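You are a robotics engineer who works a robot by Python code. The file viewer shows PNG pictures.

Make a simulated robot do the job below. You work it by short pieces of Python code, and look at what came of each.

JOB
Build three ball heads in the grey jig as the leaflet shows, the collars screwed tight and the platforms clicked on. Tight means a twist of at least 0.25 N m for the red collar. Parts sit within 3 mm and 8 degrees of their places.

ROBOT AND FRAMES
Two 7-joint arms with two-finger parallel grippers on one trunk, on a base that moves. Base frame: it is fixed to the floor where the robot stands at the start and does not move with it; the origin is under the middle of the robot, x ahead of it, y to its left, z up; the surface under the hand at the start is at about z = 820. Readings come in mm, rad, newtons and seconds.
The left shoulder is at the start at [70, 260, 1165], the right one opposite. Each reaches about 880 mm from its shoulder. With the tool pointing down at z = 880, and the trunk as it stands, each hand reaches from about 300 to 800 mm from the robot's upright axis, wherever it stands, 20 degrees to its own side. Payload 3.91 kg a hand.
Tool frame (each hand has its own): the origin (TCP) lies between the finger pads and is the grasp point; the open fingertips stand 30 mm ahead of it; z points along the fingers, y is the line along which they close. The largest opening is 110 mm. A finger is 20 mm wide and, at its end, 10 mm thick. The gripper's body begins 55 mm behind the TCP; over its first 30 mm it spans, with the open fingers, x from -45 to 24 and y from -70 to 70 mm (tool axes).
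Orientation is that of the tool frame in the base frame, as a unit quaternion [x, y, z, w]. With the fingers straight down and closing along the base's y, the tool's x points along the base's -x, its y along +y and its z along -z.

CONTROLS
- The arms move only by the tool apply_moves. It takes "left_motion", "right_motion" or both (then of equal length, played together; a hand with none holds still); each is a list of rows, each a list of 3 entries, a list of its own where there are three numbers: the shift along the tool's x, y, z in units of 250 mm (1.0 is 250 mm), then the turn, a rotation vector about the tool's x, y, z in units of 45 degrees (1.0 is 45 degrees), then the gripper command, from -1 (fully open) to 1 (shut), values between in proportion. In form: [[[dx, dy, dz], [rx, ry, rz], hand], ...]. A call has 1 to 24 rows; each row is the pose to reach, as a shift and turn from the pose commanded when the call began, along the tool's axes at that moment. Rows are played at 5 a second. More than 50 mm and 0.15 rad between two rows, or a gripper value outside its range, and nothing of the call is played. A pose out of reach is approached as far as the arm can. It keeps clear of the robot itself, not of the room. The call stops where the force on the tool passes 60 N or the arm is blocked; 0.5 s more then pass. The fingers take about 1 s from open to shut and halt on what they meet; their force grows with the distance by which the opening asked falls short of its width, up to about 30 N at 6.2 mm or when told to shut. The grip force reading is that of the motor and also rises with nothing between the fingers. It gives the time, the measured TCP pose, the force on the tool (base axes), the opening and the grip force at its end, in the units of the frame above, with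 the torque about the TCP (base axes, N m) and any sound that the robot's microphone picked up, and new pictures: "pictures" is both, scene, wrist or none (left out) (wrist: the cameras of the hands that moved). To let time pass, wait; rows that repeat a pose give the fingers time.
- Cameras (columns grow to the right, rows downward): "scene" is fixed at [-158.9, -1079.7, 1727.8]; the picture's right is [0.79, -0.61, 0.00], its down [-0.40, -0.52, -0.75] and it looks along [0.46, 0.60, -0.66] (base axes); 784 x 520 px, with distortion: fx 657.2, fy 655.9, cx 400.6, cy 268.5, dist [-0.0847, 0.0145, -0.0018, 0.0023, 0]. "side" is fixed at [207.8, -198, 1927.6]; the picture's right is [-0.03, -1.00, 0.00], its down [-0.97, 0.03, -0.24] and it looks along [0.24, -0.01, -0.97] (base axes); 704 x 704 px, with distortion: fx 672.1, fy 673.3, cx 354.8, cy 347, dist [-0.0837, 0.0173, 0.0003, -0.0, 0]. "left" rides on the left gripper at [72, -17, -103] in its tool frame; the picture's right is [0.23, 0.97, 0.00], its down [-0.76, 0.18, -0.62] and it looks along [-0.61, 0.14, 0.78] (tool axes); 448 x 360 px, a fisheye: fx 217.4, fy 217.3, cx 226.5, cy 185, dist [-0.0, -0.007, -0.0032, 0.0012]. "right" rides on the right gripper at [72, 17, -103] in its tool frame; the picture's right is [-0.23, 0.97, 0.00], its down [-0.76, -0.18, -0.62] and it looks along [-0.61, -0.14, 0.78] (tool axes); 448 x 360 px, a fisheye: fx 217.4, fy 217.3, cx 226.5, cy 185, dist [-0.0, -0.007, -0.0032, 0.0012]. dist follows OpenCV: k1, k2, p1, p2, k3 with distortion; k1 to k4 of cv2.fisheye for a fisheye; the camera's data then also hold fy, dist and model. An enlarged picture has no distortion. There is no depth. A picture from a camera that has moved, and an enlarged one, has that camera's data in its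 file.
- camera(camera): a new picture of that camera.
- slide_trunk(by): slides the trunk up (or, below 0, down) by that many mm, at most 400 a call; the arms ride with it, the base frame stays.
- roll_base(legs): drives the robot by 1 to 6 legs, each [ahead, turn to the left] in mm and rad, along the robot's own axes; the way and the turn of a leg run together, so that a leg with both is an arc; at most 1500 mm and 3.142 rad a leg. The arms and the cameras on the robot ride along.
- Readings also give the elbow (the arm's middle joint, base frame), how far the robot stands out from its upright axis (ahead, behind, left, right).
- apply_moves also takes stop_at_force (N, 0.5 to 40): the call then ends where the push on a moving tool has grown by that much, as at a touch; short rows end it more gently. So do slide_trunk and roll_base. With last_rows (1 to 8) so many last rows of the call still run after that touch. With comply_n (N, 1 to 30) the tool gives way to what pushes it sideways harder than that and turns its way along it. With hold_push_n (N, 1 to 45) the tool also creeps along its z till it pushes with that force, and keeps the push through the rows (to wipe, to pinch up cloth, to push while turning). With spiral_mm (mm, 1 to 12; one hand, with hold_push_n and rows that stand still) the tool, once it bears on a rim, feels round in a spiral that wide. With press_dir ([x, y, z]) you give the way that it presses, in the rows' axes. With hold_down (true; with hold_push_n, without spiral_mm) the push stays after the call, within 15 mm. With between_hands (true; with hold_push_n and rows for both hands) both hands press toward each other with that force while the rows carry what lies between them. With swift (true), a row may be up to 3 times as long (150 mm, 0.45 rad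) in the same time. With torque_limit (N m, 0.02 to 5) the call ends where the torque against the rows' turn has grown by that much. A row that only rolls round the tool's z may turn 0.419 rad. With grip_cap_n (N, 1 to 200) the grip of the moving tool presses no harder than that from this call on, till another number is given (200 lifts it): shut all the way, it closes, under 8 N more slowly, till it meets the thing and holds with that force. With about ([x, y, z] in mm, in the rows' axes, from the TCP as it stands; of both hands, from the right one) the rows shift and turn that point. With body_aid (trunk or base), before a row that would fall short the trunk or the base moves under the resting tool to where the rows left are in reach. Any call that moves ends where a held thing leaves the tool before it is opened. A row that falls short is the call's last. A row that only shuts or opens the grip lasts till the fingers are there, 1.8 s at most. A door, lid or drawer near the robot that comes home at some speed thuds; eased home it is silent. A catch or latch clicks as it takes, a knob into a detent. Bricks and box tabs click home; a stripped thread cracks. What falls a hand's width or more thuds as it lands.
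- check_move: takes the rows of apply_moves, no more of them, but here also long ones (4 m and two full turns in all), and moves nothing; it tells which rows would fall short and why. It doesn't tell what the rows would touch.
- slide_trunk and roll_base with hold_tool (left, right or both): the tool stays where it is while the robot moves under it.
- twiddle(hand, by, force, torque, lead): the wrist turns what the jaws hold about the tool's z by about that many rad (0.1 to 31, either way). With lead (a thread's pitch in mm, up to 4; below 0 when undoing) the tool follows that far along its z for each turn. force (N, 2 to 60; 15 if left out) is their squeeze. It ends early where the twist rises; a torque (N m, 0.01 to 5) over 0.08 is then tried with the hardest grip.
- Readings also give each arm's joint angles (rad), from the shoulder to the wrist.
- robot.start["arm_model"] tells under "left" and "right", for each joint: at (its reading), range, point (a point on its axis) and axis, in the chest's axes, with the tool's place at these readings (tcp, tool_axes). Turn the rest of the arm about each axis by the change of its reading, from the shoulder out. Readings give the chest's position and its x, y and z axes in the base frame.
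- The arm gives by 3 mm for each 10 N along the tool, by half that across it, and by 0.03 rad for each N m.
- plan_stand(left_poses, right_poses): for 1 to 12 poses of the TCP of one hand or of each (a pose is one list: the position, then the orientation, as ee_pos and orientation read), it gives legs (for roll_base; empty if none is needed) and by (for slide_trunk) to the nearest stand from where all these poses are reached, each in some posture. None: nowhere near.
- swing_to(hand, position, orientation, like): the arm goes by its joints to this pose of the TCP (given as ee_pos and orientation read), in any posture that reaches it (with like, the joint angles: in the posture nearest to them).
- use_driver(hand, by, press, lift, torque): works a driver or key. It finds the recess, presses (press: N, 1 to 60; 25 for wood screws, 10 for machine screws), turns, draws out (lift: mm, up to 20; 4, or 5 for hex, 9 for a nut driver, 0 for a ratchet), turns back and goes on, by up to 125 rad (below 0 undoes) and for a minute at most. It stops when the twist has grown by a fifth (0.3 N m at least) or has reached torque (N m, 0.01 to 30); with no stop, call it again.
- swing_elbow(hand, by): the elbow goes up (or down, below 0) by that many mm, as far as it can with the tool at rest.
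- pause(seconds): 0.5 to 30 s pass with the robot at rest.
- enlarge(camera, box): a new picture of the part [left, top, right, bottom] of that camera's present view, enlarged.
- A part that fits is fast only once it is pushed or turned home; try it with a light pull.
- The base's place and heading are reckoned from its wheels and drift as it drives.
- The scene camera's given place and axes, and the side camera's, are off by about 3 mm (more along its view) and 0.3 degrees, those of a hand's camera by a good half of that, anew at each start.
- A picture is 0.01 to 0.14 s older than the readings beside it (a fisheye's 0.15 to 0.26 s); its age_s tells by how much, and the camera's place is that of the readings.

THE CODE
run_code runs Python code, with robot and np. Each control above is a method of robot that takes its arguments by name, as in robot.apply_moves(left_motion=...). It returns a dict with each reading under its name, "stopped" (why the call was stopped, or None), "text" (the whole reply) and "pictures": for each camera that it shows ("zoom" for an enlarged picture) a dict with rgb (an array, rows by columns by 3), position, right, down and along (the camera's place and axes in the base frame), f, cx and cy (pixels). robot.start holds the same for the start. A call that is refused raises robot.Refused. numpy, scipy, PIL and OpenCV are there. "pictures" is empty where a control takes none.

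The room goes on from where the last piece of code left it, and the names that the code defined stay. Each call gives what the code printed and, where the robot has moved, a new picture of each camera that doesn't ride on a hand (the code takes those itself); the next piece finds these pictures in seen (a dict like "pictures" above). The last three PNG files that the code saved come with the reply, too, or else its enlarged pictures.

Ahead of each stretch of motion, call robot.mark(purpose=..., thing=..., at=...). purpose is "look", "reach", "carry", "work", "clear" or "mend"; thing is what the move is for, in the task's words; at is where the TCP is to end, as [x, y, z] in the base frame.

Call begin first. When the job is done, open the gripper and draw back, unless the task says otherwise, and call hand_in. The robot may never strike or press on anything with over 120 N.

Request:
begin()

```text
The code runs in /workdir/runs/start0.
time_s: 0.0
left_ee_pos: [458.5, 5.2, 1168.1]
left_orientation: [0.0, 1.0, -0.001, 0.0]
left_wrist_force: [0.7, -0.7, -1.2]
left_torque: [0.0, 0.02, 0.02]
left_opening: 110.1
left_grasp_force: 0.1
left_joint angles: [2.503, -0.03, -2.035, 1.628, -1.0, 0.902, -3.009]
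left_elbow: [306.1, 220.0, 1456.6]
right_ee_pos: [402.8, -489.3, 1165.2]
right_orientation: [0.0, 1.0, 0.0, 0.0]
right_wrist_force: [0.4, 0.5, 0.0]
right_torque: [0.01, 0.01, -0.01]
right_opening: 109.6
right_grasp_force: 0.1
right_joint angles: [-0.164, 2.419, 0.206, 1.868, -1.225, 0.777, 2.176]
right_elbow: [144.7, -506.3, 1442.2]
trunk travel left (down, up): [-675.0, 265.0]
robot x, y, heading: [-2.7, -0.1, 0.001]
stands out: [505.0, 284.0, 325.0, 586.0]
chest position: [-0.3, 0.2, 1164.8]
chest axes: [[1.0, 0.0, -0.0001], [0.0, 1.0, 0.0002], [0.0001, -0.0002, 1.0]]
at 0 s; pictures: scene, side
```

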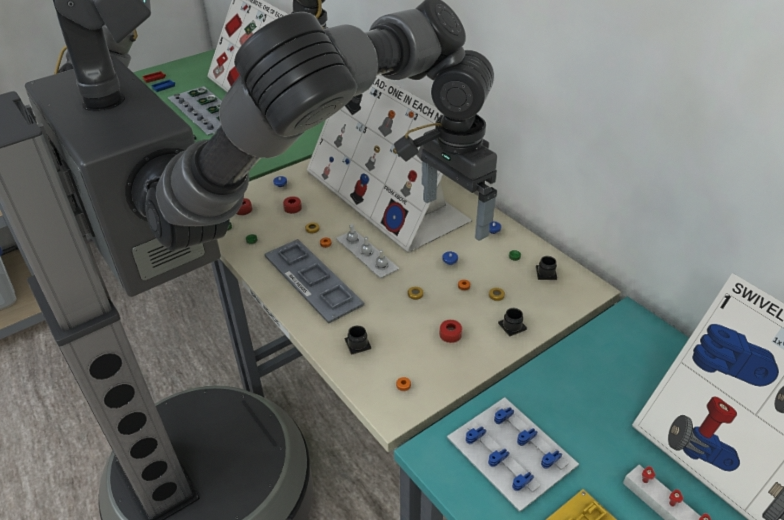

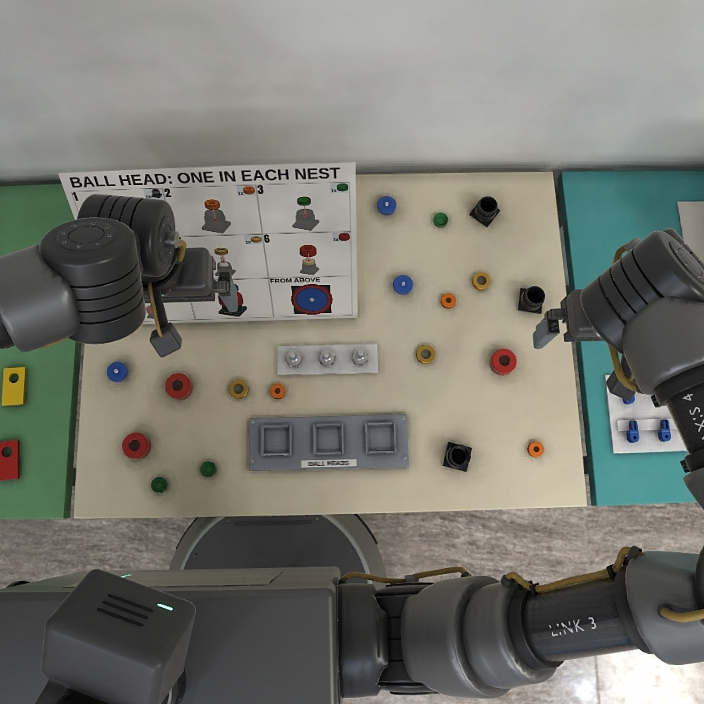

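```python
from PIL import Image
import cv2, json
print(robot.start.keys())
print(robot.start["arm_model"])
def save(p,name,scale=1):
    im=Image.fromarray(p['rgb'])
    if scale!=1: im=im.resize((int(im.width*scale),int(im.height*scale)),Image.LANCZOS)
    im.save(name)
r=robot.enlarge(camera='side',box=[50,150,370,335]); save(r['pictures']['zoom'],'a.png')
print({k:v for k,v in r['pictures']['zoom'].items() if k!='rgb'}, r['pictures']['zoom']['rgb'].shape)
r=robot.enlarge(camera='scene',box=[295,65,475,255]); save(r['pictures']['zoom'],'b.png')
r=robot.camera(camera='left'); save(r['pictures']['left'],'c.png',2)
print({k:v for k,v in r['pictures']['left'].items() if k!='rgb'})
```

```text
dict_keys(['stopped', 'text', 'time_s', 'left_ee_pos', 'left_orientation', 'left_wrist_force', 'left_torque', 'left_opening', 'left_grasp_force', 'left_joint angles', 'left_elbow', 'right_ee_pos', 'right_orientation', 'right_wrist_force', 'right_torque', 'right_opening', 'right_grasp_force', 'right_joint angles', 'right_elbow', 'trunk travel left (down, up)', 'robot x, y, heading', 'stands out', 'chest position', 'chest axes', 'pictures', 'arm_model'])
{'left': {'at': [2.50298, -0.02985, -2.03575, 1.62909, -1.00077, 0.90181, -3.00912], 'range': [[-1.15192, 2.96706], [-0.40143, 2.56563], [-2.56563, 2.56563], [0.03491, 2.51327], [-1.46608, 1.46608], [-2.00713, 2.00713], [-3.00197, 3.00197]], 'point': [[69.8, 188.0, 0.0], [69.8, 260.4, 0.0], [137.5, 257.0, 91.1], [306.0, 221.5, 294.8], [396.7, 12.3, 241.4], [457.0, 4.3, 193.3], [457.0, 4.4, 138.3]], 'axis': [[0.0, -1.0, 0.0002], [-0.803, 0.0001, 0.596], [-0.5958, 0.0296, -0.8026], [0.7257, 0.4481, -0.5221], [-0.6148, 0.0817, -0.7844], [0.1316, 0.9913, 0.0001], [0.0001, -0.0001, 1.0]], 'slides': [False, False, False, False, False, False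, False], 'tcp': [457.0, 4.4, 3.3], 'tool_axes': [[-1.0, -0.0006, 0.0001], [-0.0006, 1.0, 0.0001], [-0.0001, 0.0001, -1.0]]}, 'right': {'at': [-0.16336, 2.4199, 0.20525, 1.86803, -1.2247, 0.77597, 2.17608], 'range': [[-1.15192, 2.96706], [-0.40143, 2.56563], [-2.56563, 2.56563], [0.03491, 2.51327], [-1.46608, 1.46608], [-2.00713, 2.00713], [-3.00197, 3.00197]], 'point': [[69.8, -187.5, 0.1], [69.8, -259.9, 0.1], [83.7, -334.9, 84.2], [146.6, -505.1, 279.6], [370.1, -444.5, 245.2], [401.0, -489.1, 189.9], [401.0, -489.2, 134.9]], 'axis': [[0.0, -1.0, 0.0002], [-0.9867, 0.0, 0.1625], [0.122, -0.6606, 0.7408], [-0.0959, 0.735, 0.6712], [0.4059, -0.5868, 0.7006], [0.8224, 0.5689, 0.0], [0.0001, -0.0002, -1.0]], 'slides': [False, False, False, False, False, False, False], 'tcp': [401.1, -489.2, -0.1], 'tool_axes': [[-1.0, 0.0001, -0.0001], [0.0001, 1.0, -0.0002], [0.0001, -0.0002, -1.0]]}}
{'position': array([ 207.8, -198. , 1927.6]), 'right': array([-0.0324, -0.9995,  0.    ]), 'down': array([-0.9705,  0.0315, -0.2389]), 'along': array([ 0.2388, -0.0078, -0.971 ]), 'f': 1444.2, 'cx': 671.0, 'cy': 581.3, 'age_s': 0.053} (704, 704, 3)
{'position': array([ 385.6,  -12.9, 1270.9]), 'right': array([-2.265e-01,  9.740e-01,  2.000e-04]), 'down': array([0.7619, 0.1771, 0.623 ]), 'along': array([ 0.6068,  0.1413, -0.7823]), 'f': 217.4, 'cx': 226.5, 'cy': 185.0, 'fy': 217.3, 'dist': array([-0.    , -0.007 , -0.0032,  0.0012]), 'model': 'fisheye', 'age_s': 0.204}
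at 0 s; pictures: a.png, b.png, c.png
```

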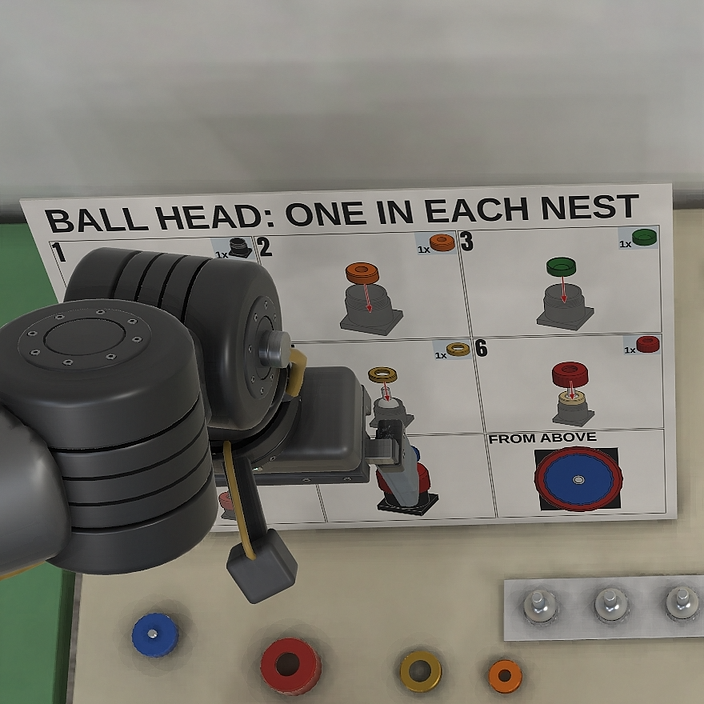

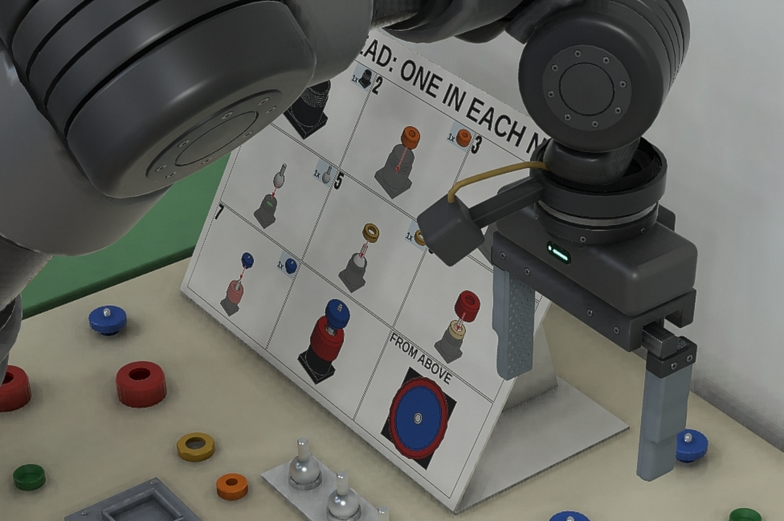

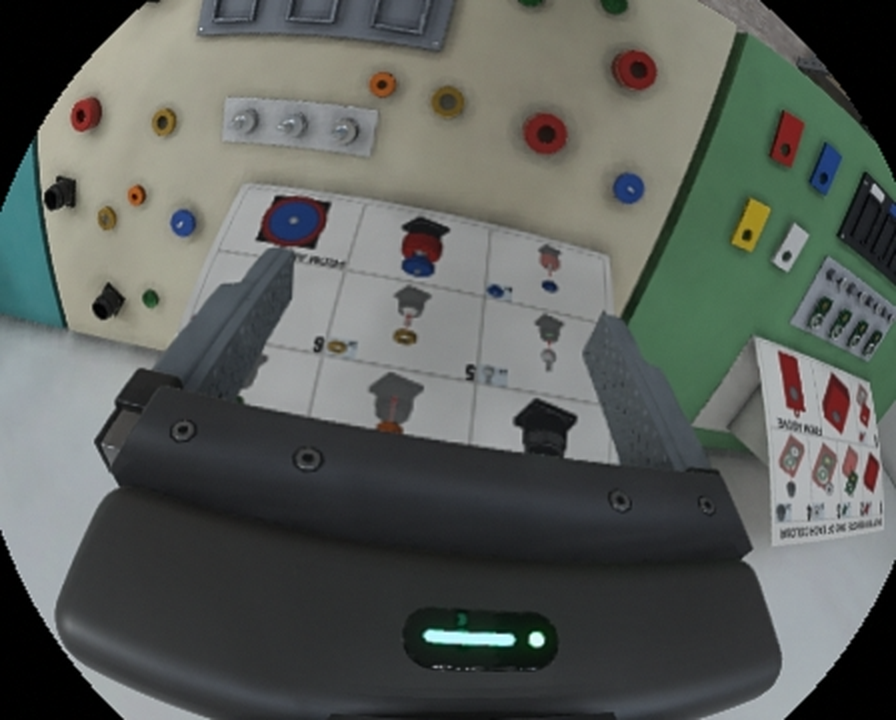

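```python
def zoom(cam,box,name=None,scale=1):
    p=robot.enlarge(camera=cam,box=[int(b) for b in box])['pictures']['zoom']
    if name: save(p,name,scale)
    return p
zoom('side',[175,180,265,270],'a.png')
zoom('side',[265,180,355,270],'b.png')
zoom('scene',[310,110,420,200],'c.png')
```

```text
at 0 s; pictures: a.png, b.png, c.png
```

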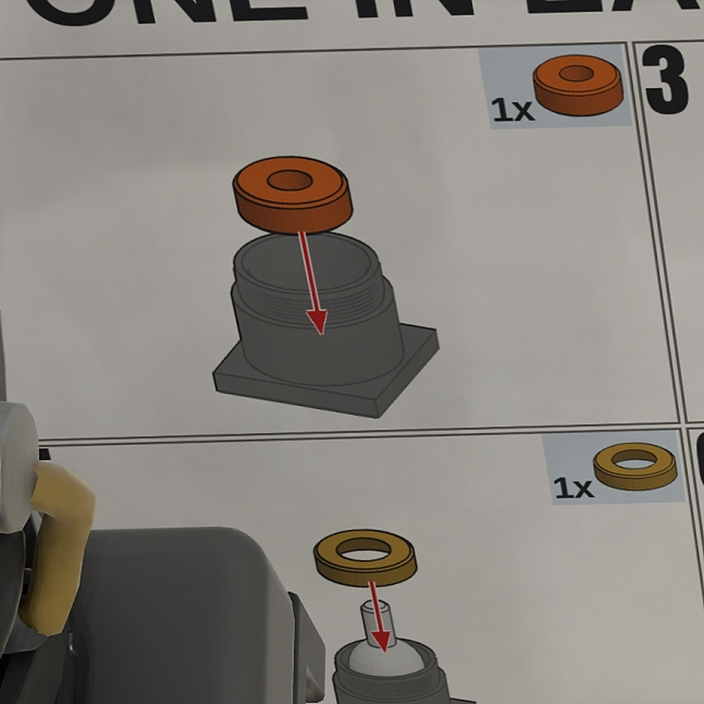

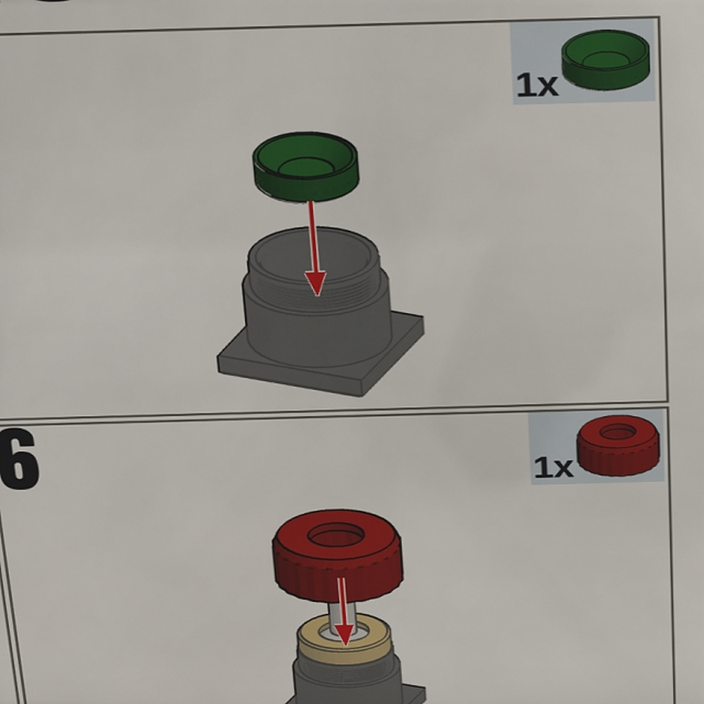

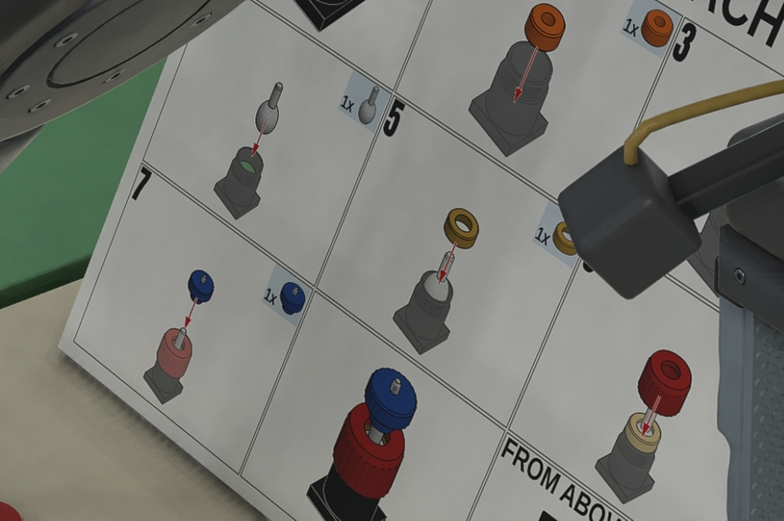

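```python
zoom('scene',[315,150,425,240],'a.png')
zoom('side',[270,235,360,325],'b.png')
zoom('scene',[325,75,435,165],'c.png')
```

```text
at 0 s; pictures: a.png, b.png, c.png
```

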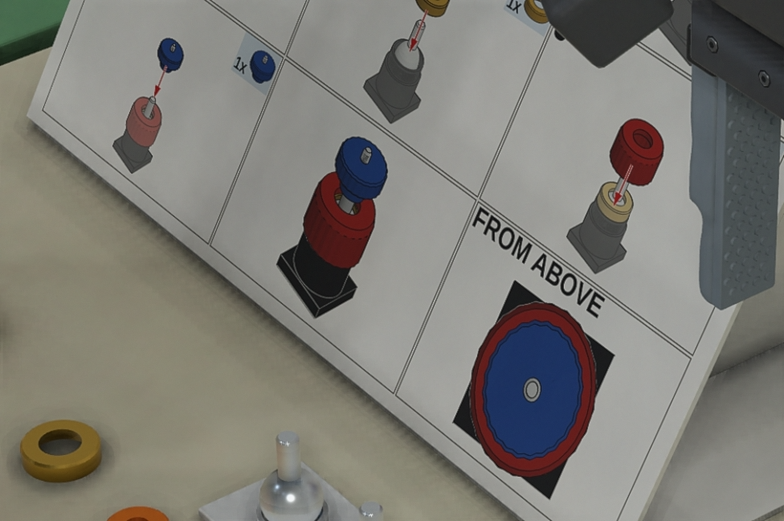

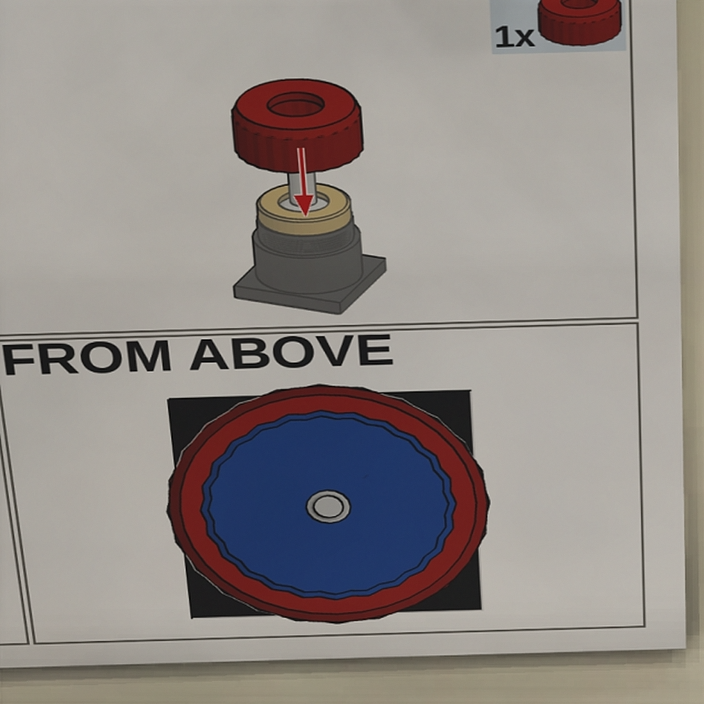

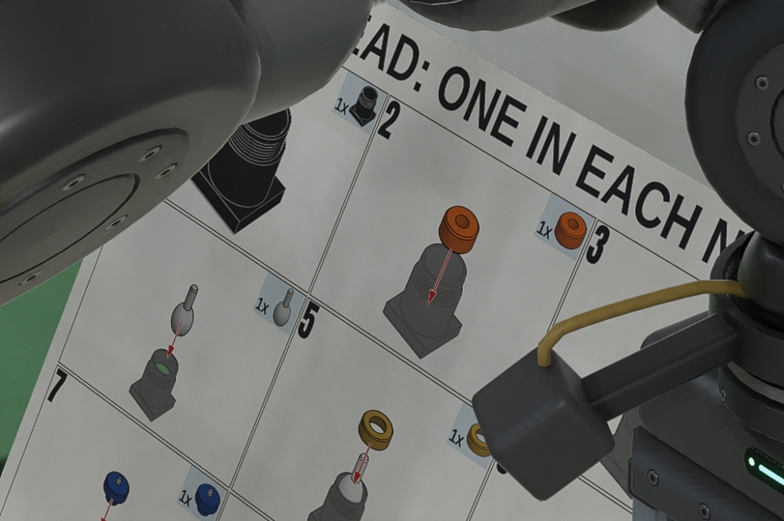

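```python
zoom('side',[90,335,310,515],'a.png',1.5)
zoom('side',[240,325,420,505],'b.png',1.5)
zoom('side',[365,180,565,380],'c.png',1.5)
```

```text
at 0 s; pictures: a.png, b.png, c.png
```

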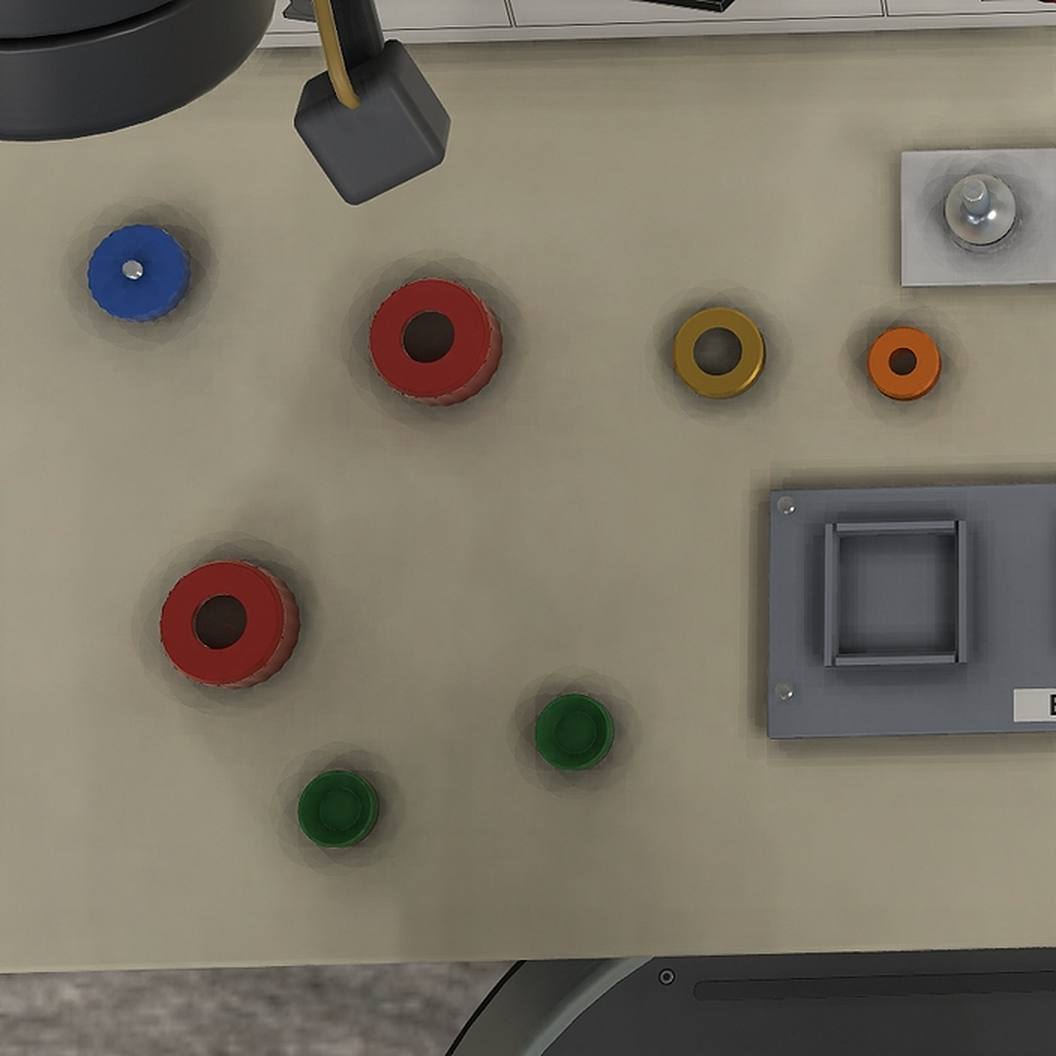

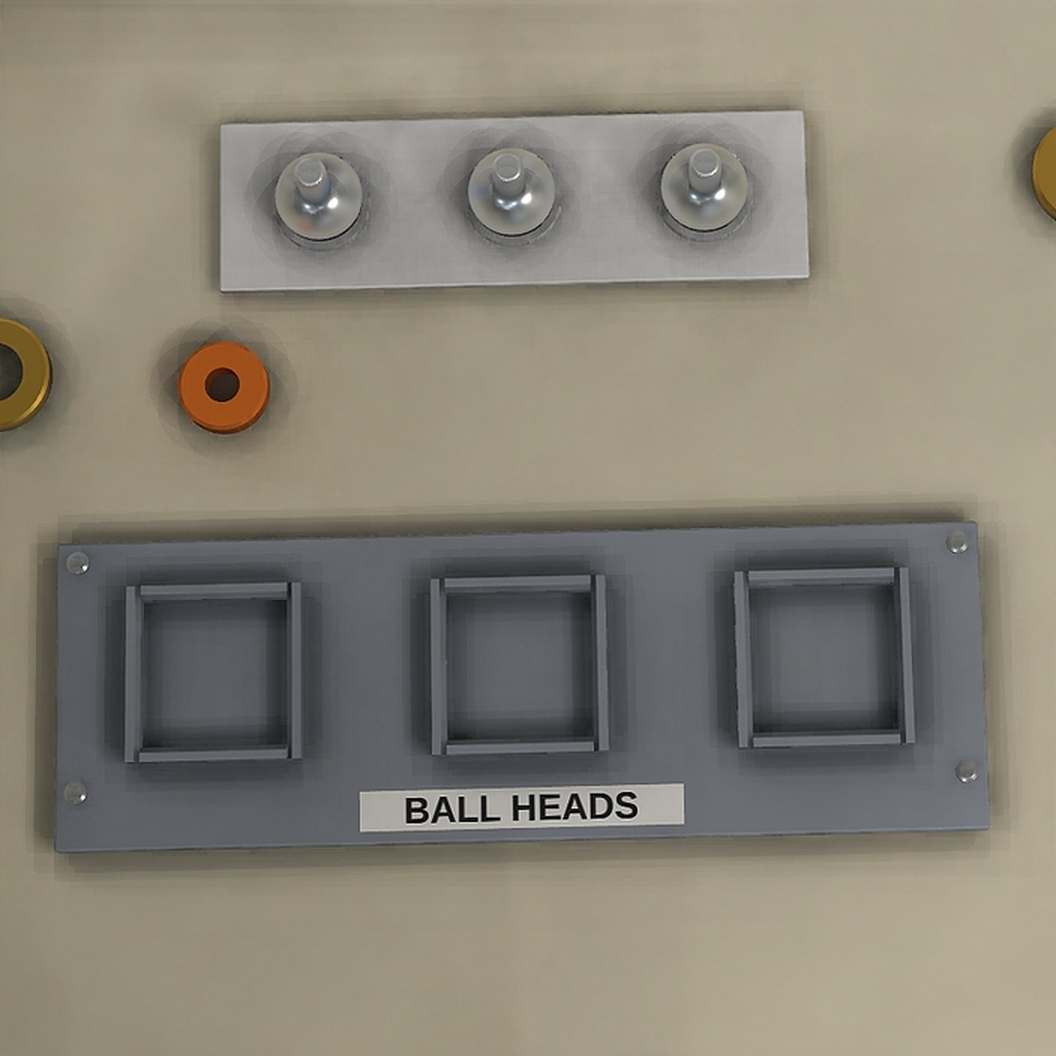

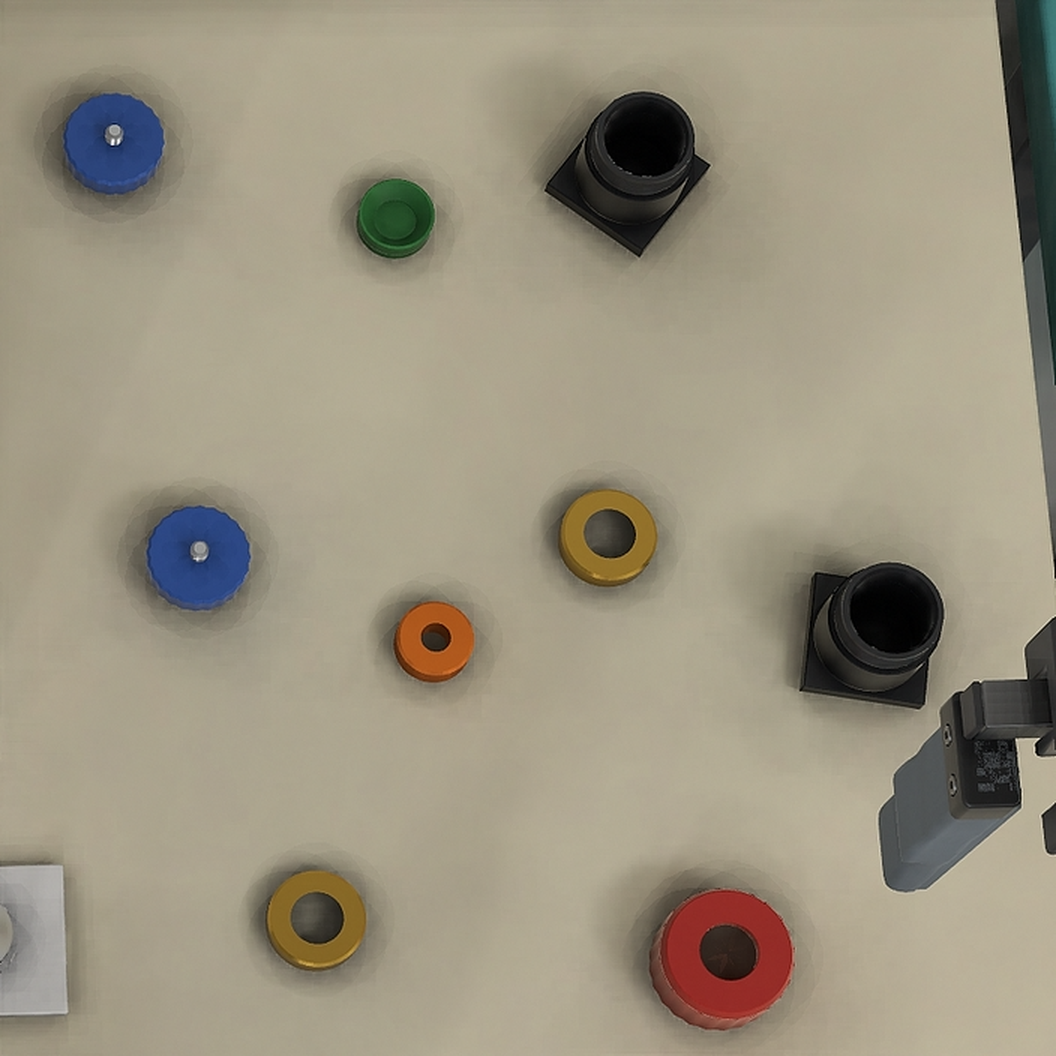

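```python
zoom('scene',[225,165,375,265],'a.png',1.5)
zoom('scene',[255,215,415,325],'b.png',1.5)
zoom('scene',[400,215,580,350],'c.png',1.5)
```

```text
at 0 s; pictures: a.png, b.png, c.png
```

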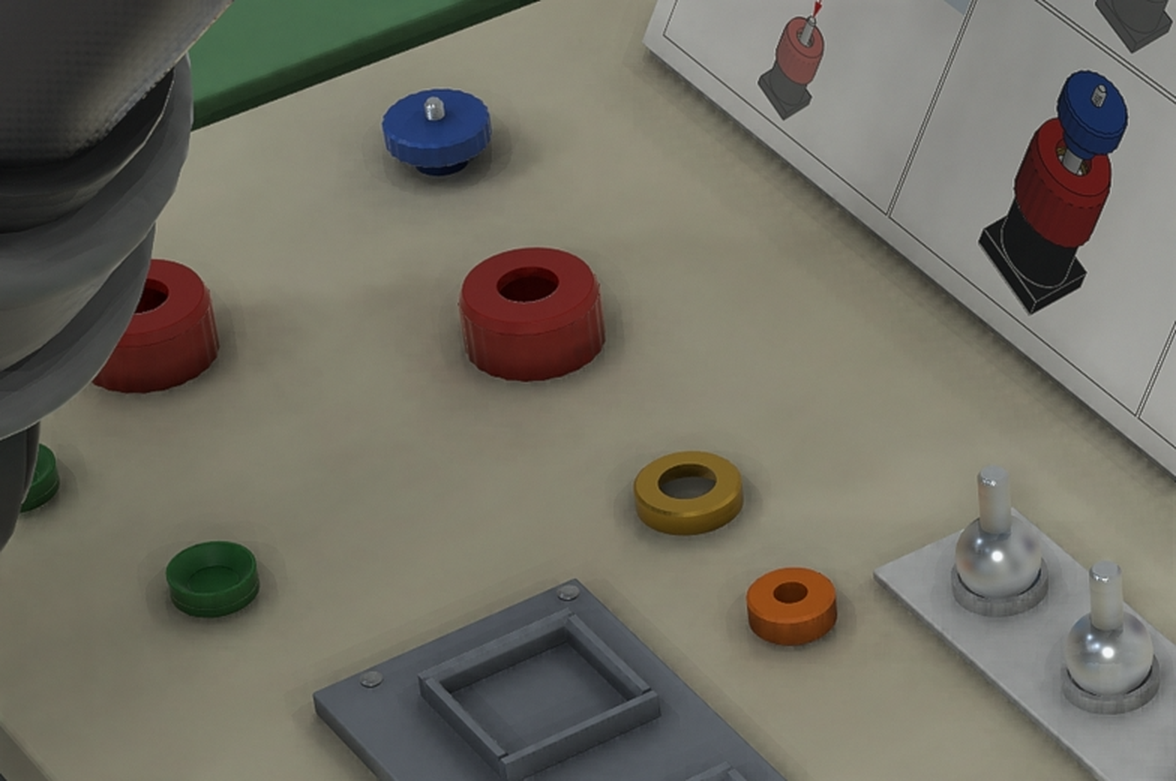

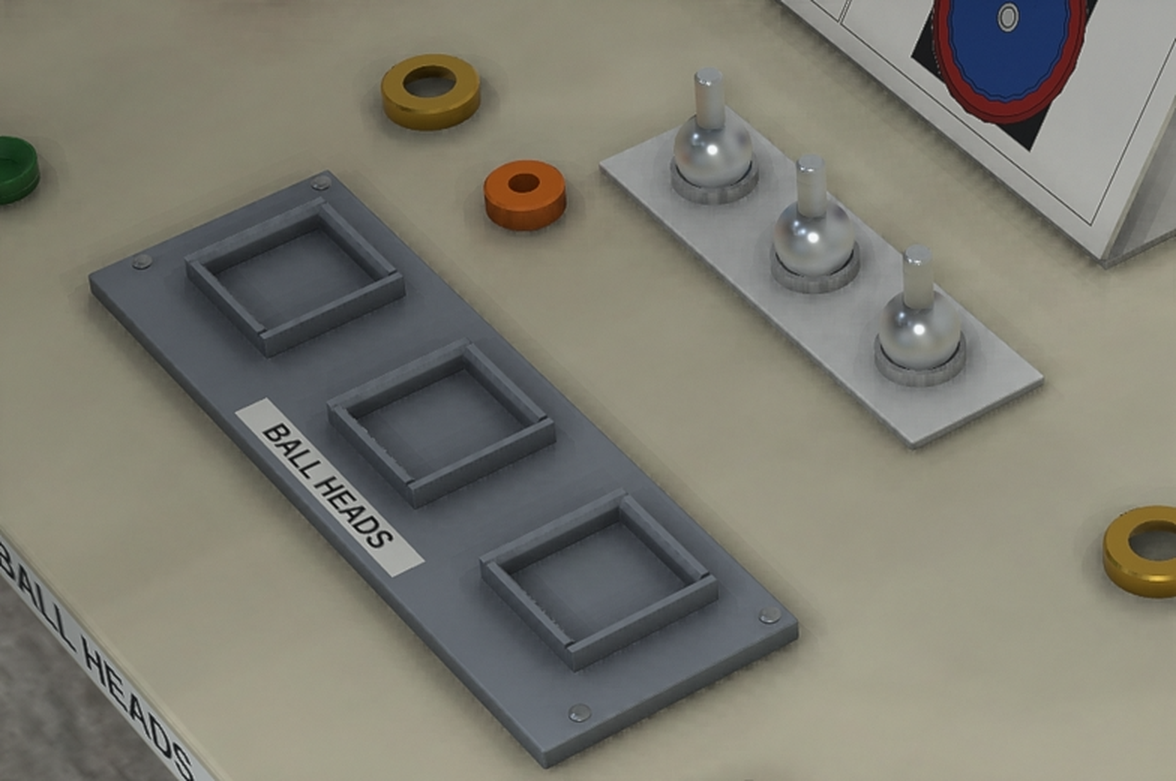

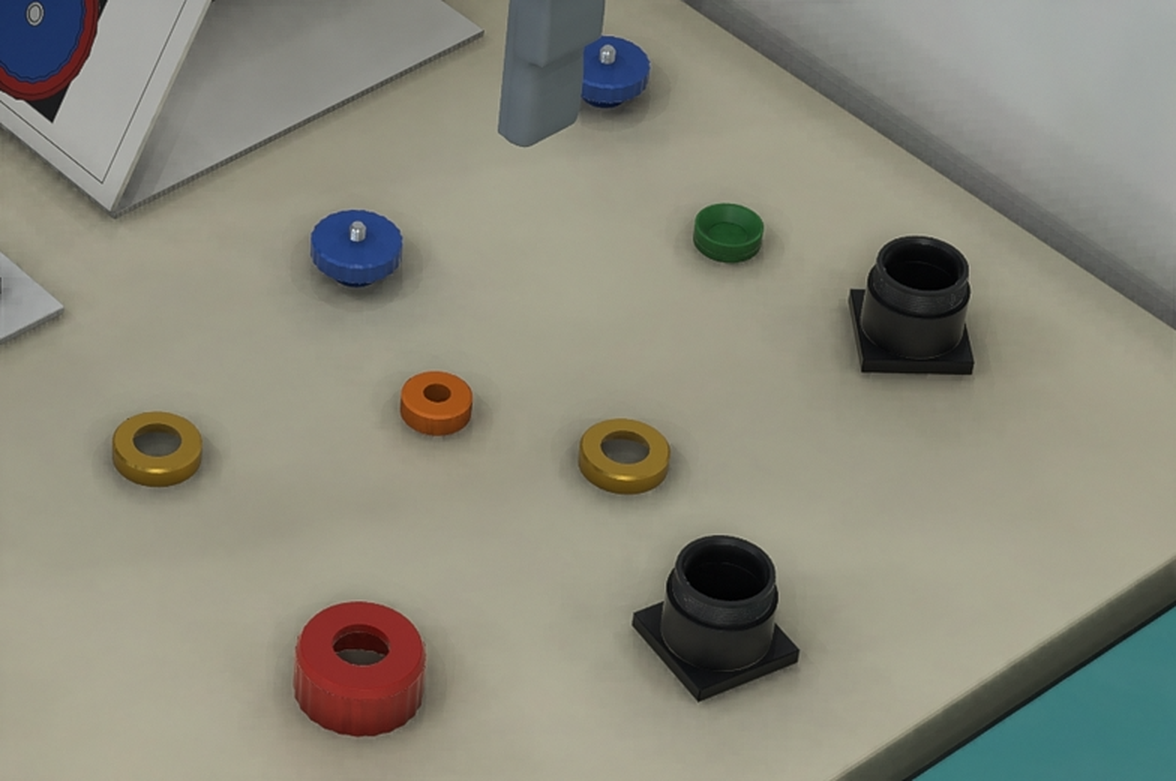

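```python
from scipy.spatial.transform import Rotation as Rot
from scipy.optimize import least_squares
def cam_of(p):
    return p
def proj(p,X):
    X=np.atleast_2d(np.array(X,float))-np.array(p['position'])
    x=X@np.array(p['right']); y=X@np.array(p['down']); z=X@np.array(p['along'])
    fx=p['f']; fy=p.get('fy',fx)
    a=x/z;b=y/z
    d=p.get('dist',None)
    if d is not None:
        if p.get('model')=='fisheye':
            r=np.hypot(x,y); th=np.arctan2(r,z)
            thd=th*(1+d[0]*th**2+d[1]*th**4+d[2]*th**6+d[3]*th**8)
            a=x/np.maximum(r,1e-9)*thd; b=y/np.maximum(r,1e-9)*thd
        else:
            r2=a*a+b*b; k=1+d[0]*r2+d[1]*r2**2+d[4]*r2**3
            a,b=a*k+2*d[2]*a*b+d[3]*(r2+2*a*a), b*k+d[2]*(r2+2*b*b)+2*d[3]*a*b
    return np.stack([fx*a+p['cx'],fy*b+p['cy']],1)
def ray(p,uv):
    u,v=uv; fx=p['f']; fy=p.get('fy',fx)
    d=p.get('dist',None)
    a=(u-p['cx'])/fx; b=(v-p['cy'])/fy; c=1.
    if d is not None:
        if p.get('model')=='fisheye':
            thd=np.hypot(a,b); th=thd
            for i in range(20): th=thd/(1+d[0]*th**2+d[1]*th**4+d[2]*th**6+d[3]*th**8)
            a,b,c=a/thd*np.sin(th),b/thd*np.sin(th),np.cos(th)
        else:
            K=np.array([[fx,0,p['cx']],[0,fy,p['cy']],[0,0,1]])
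            a,b=cv2.undistortPoints(np.array([[[u,v]]],float),K,np.array(d))[0,0]
    w=a*np.array(p['right'])+b*np.array(p['down'])+c*np.array(p['along'])
    return w/np.linalg.norm(w)
def onz(p,uv,z):
    w=ray(p,uv); o=np.array(p['position']); return o+w*(z-o[2])/w[2]
def tri(obs):
    A=np.zeros((3,3));b=np.zeros(3)
    for p,uv in obs:
        w=ray(p,uv); M=np.eye(3)-np.outer(w,w); A+=M; b+=M@np.array(p['position'])
    X=np.linalg.solve(A,b)
    return X,[float(np.linalg.norm(np.cross(X-np.array(p['position']),ray(p,uv)))) for p,uv in obs]
S0=robot.camera(camera='side')['pictures']['side']; C0=robot.camera(camera='scene')['pictures']['scene']
print({k:v for k,v in S0.items() if k!='rgb'})
print({k:v for k,v in C0.items() if k!='rgb'})
px={'H1':(457,457),'H2':(532,299),'H3':(486,210),
'O1':(277,391),'O2':(448,300),'O3':(536,449),
'G1':(208,469),'G2':(159,485),'G3':(441,219),
'B1':(293,358),'B2':(326,357),'B3':(360,357),
'Y1':(238,388),'Y2':(426,354),'Y3':(481,281),
'R1':(178,385),'R2':(136,445),'R3':(503,361),
'P1':(117,371),'P2':(402,284),'P3':(386,205),
'N1':(276,439),'N2':(328,438),'N3':(380,437)}
rough={k:onz(S0,v,830) for k,v in px.items()}
for k,v in rough.items(): print(k,v.round(1),proj(C0,v).round(0))
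r=robot.camera(camera='right'); save(r['pictures']['right'],'c.png',2)
```

```text
{'position': array([ 207.8, -198. , 1927.6]), 'right': array([-0.0324, -0.9995,  0.    ]), 'down': array([-0.9705,  0.0315, -0.2389]), 'along': array([ 0.2388, -0.0078, -0.971 ]), 'f': 672.1, 'cx': 354.8, 'cy': 347.0, 'fy': 673.3, 'dist': array([-0.0837,  0.0173,  0.0003, -0.    ,  0.    ]), 'model': 'radial', 'age_s': 0.053}
{'position': array([ -158.9, -1079.7,  1727.8]), 'right': array([ 0.7917, -0.6109,  0.    ]), 'down': array([-0.4008, -0.5194, -0.7547]), 'along': array([ 0.461 ,  0.5975, -0.6561]), 'f': 657.2, 'cx': 400.6, 'cy': 268.5, 'fy': 655.9, 'dist': array([-0.0847,  0.0145, -0.0018,  0.0023,  0.    ]), 'model': 'radial', 'age_s': 0.049}
H1 [ 288.9 -366.7  830. ] [[357. 337.]]
H2 [ 552.8 -514.7  830. ] [[515. 320.]]
H3 [ 721.2 -448.8  830. ] [[549. 267.]]
O1 [407.  -75.5 830. ] [[326. 236.]]
O2 [ 555.4 -369.2  830. ] [[465. 279.]]
O3 [ 297.  -497.2  830. ] [[404. 378.]]
G1 [282.4  37.5 830. ] [[252. 233.]]
G2 [258.7 117.1 830. ] [[226. 220.]]
G3 [ 705.9 -367.1  830. ] [[516. 250.]]
B1 [ 462.1 -102.7  830. ] [[353. 233.]]
B2 [ 462.1 -158.   830. ] [[368. 245.]]
B3 [ 460.2 -215.   830. ] [[383. 259.]]
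Y1 [414.  -10.6 830. ] [[313. 221.]]
Y2 [ 461.8 -325.9  830. ] [[416. 287.]]
Y3 [ 588.  -428.9  830. ] [[497. 288.]]
R1 [422.2  90.2 830. ] [[293. 200.]]
R2 [324.2 157.3 830. ] [[244. 202.]]
R3 [ 445.5 -454.9  830. ] [[452. 327.]]
P1 [449.2 195.  830. ] [[281. 177.]]
P2 [ 586.7 -291.8  830. ] [[452. 254.]]
P3 [ 735.9 -270.8  830. ] [[495. 224.]]
N1 [327.7 -73.3 830. ] [[294. 250.]]
N2 [ 326.7 -158.2  830. ] [[315. 271.]]
N3 [ 325.6 -243.   830. ] [[337. 293.]]
at 0 s; pictures: c.png
```

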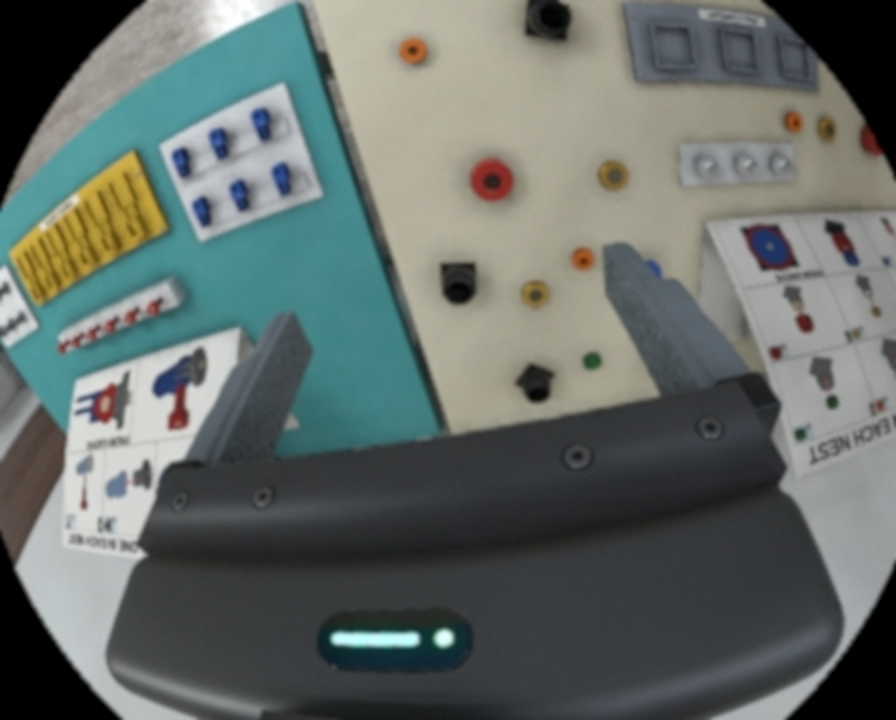

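```python
def zoom_at(cam,X,half=None):
    base=S0 if cam=='side' else C0
    u,v=proj(base,X)[0]
    if cam=='side': w,h=116,116; W,H=704,704
    else: w,h=130,86; W,H=784,520
    l=int(np.clip(round(u-w/2),0,W-w)); t=int(np.clip(round(v-h/2),0,H-h))
    return zoom(cam,[l,t,l+w,t+h])
def crop(p,X,half=110,scale=4,overlay=None,gamma=1.0):
    u,v=proj(p,X)[0]; u0=int(round(u))-half; v0=int(round(v))-half
    M=np.array([[scale,0,-u0*scale+(scale-1)/2],[0,scale,-v0*scale+(scale-1)/2]],float)
    im=p['rgb']
    if gamma!=1: im=(255*(im/255.)**gamma).astype(np.uint8)
    im=cv2.warpAffine(im,M,(2*half*scale,2*half*scale),flags=cv2.INTER_CUBIC)
    if overlay:
        for pts,col in overlay:
            q=proj(p,pts); q=q*scale+M[:,2]
            for a in q: cv2.circle(im,(int(round(a[0]*16)),int(round(a[1]*16))),16,col,-1,cv2.LINE_AA,4)
    return im,(u0,v0,scale)
def sheet(ims,cols,name):
    h,w=ims[0].shape[:2]; rows=(len(ims)+cols-1)//cols
    out=np.zeros((rows*h,cols*w,3),np.uint8)
    for i,im in enumerate(ims): out[(i//cols)*h:(i//cols)*h+im.shape[0],(i%cols)*w:(i%cols)*w+im.shape[1]]=im
    Image.fromarray(out).save(name)
ZS={k:zoom_at('side',v) for k,v in rough.items()}
ZC={k:zoom_at('scene',v) for k,v in rough.items()}
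print(ZS['H1']['f'],ZC['H1']['f'],ZC['H1']['rgb'].shape)
ims=[]
for k in ['H1','H2','H3']:
    ims.append(crop(ZS[k],rough[k]+[0,0,5],125,2,gamma=0.55)[0])
for k in ['H1','H2','H3']:
    ims.append(crop(ZC[k],rough[k]+[0,0,0],125,2,gamma=0.55)[0])
sheet(ims,3,'a.png')
ims=[]
for k in ['O3','G3','Y3']:
    ims.append(crop(ZS[k],rough[k],83,3,gamma=0.8)[0])
for k in ['O3','G3','Y3']:
    ims.append(crop(ZC[k],rough[k]+[0,0,-8],83,3,gamma=0.8)[0])
sheet(ims,3,'b.png')
ims=[]
for k in ['B3','R3','P2']:
    ims.append(crop(ZS[k],rough[k],125,2,gamma=0.8)[0])
for k in ['B3','R3','P2']:
    ims.append(crop(ZC[k],rough[k],125,2,gamma=0.8)[0])
sheet(ims,3,'c.png')
```

```text
4025.2 3934.7 (521, 784, 3)
at 0 s; pictures: a.png, b.png, c.png
```

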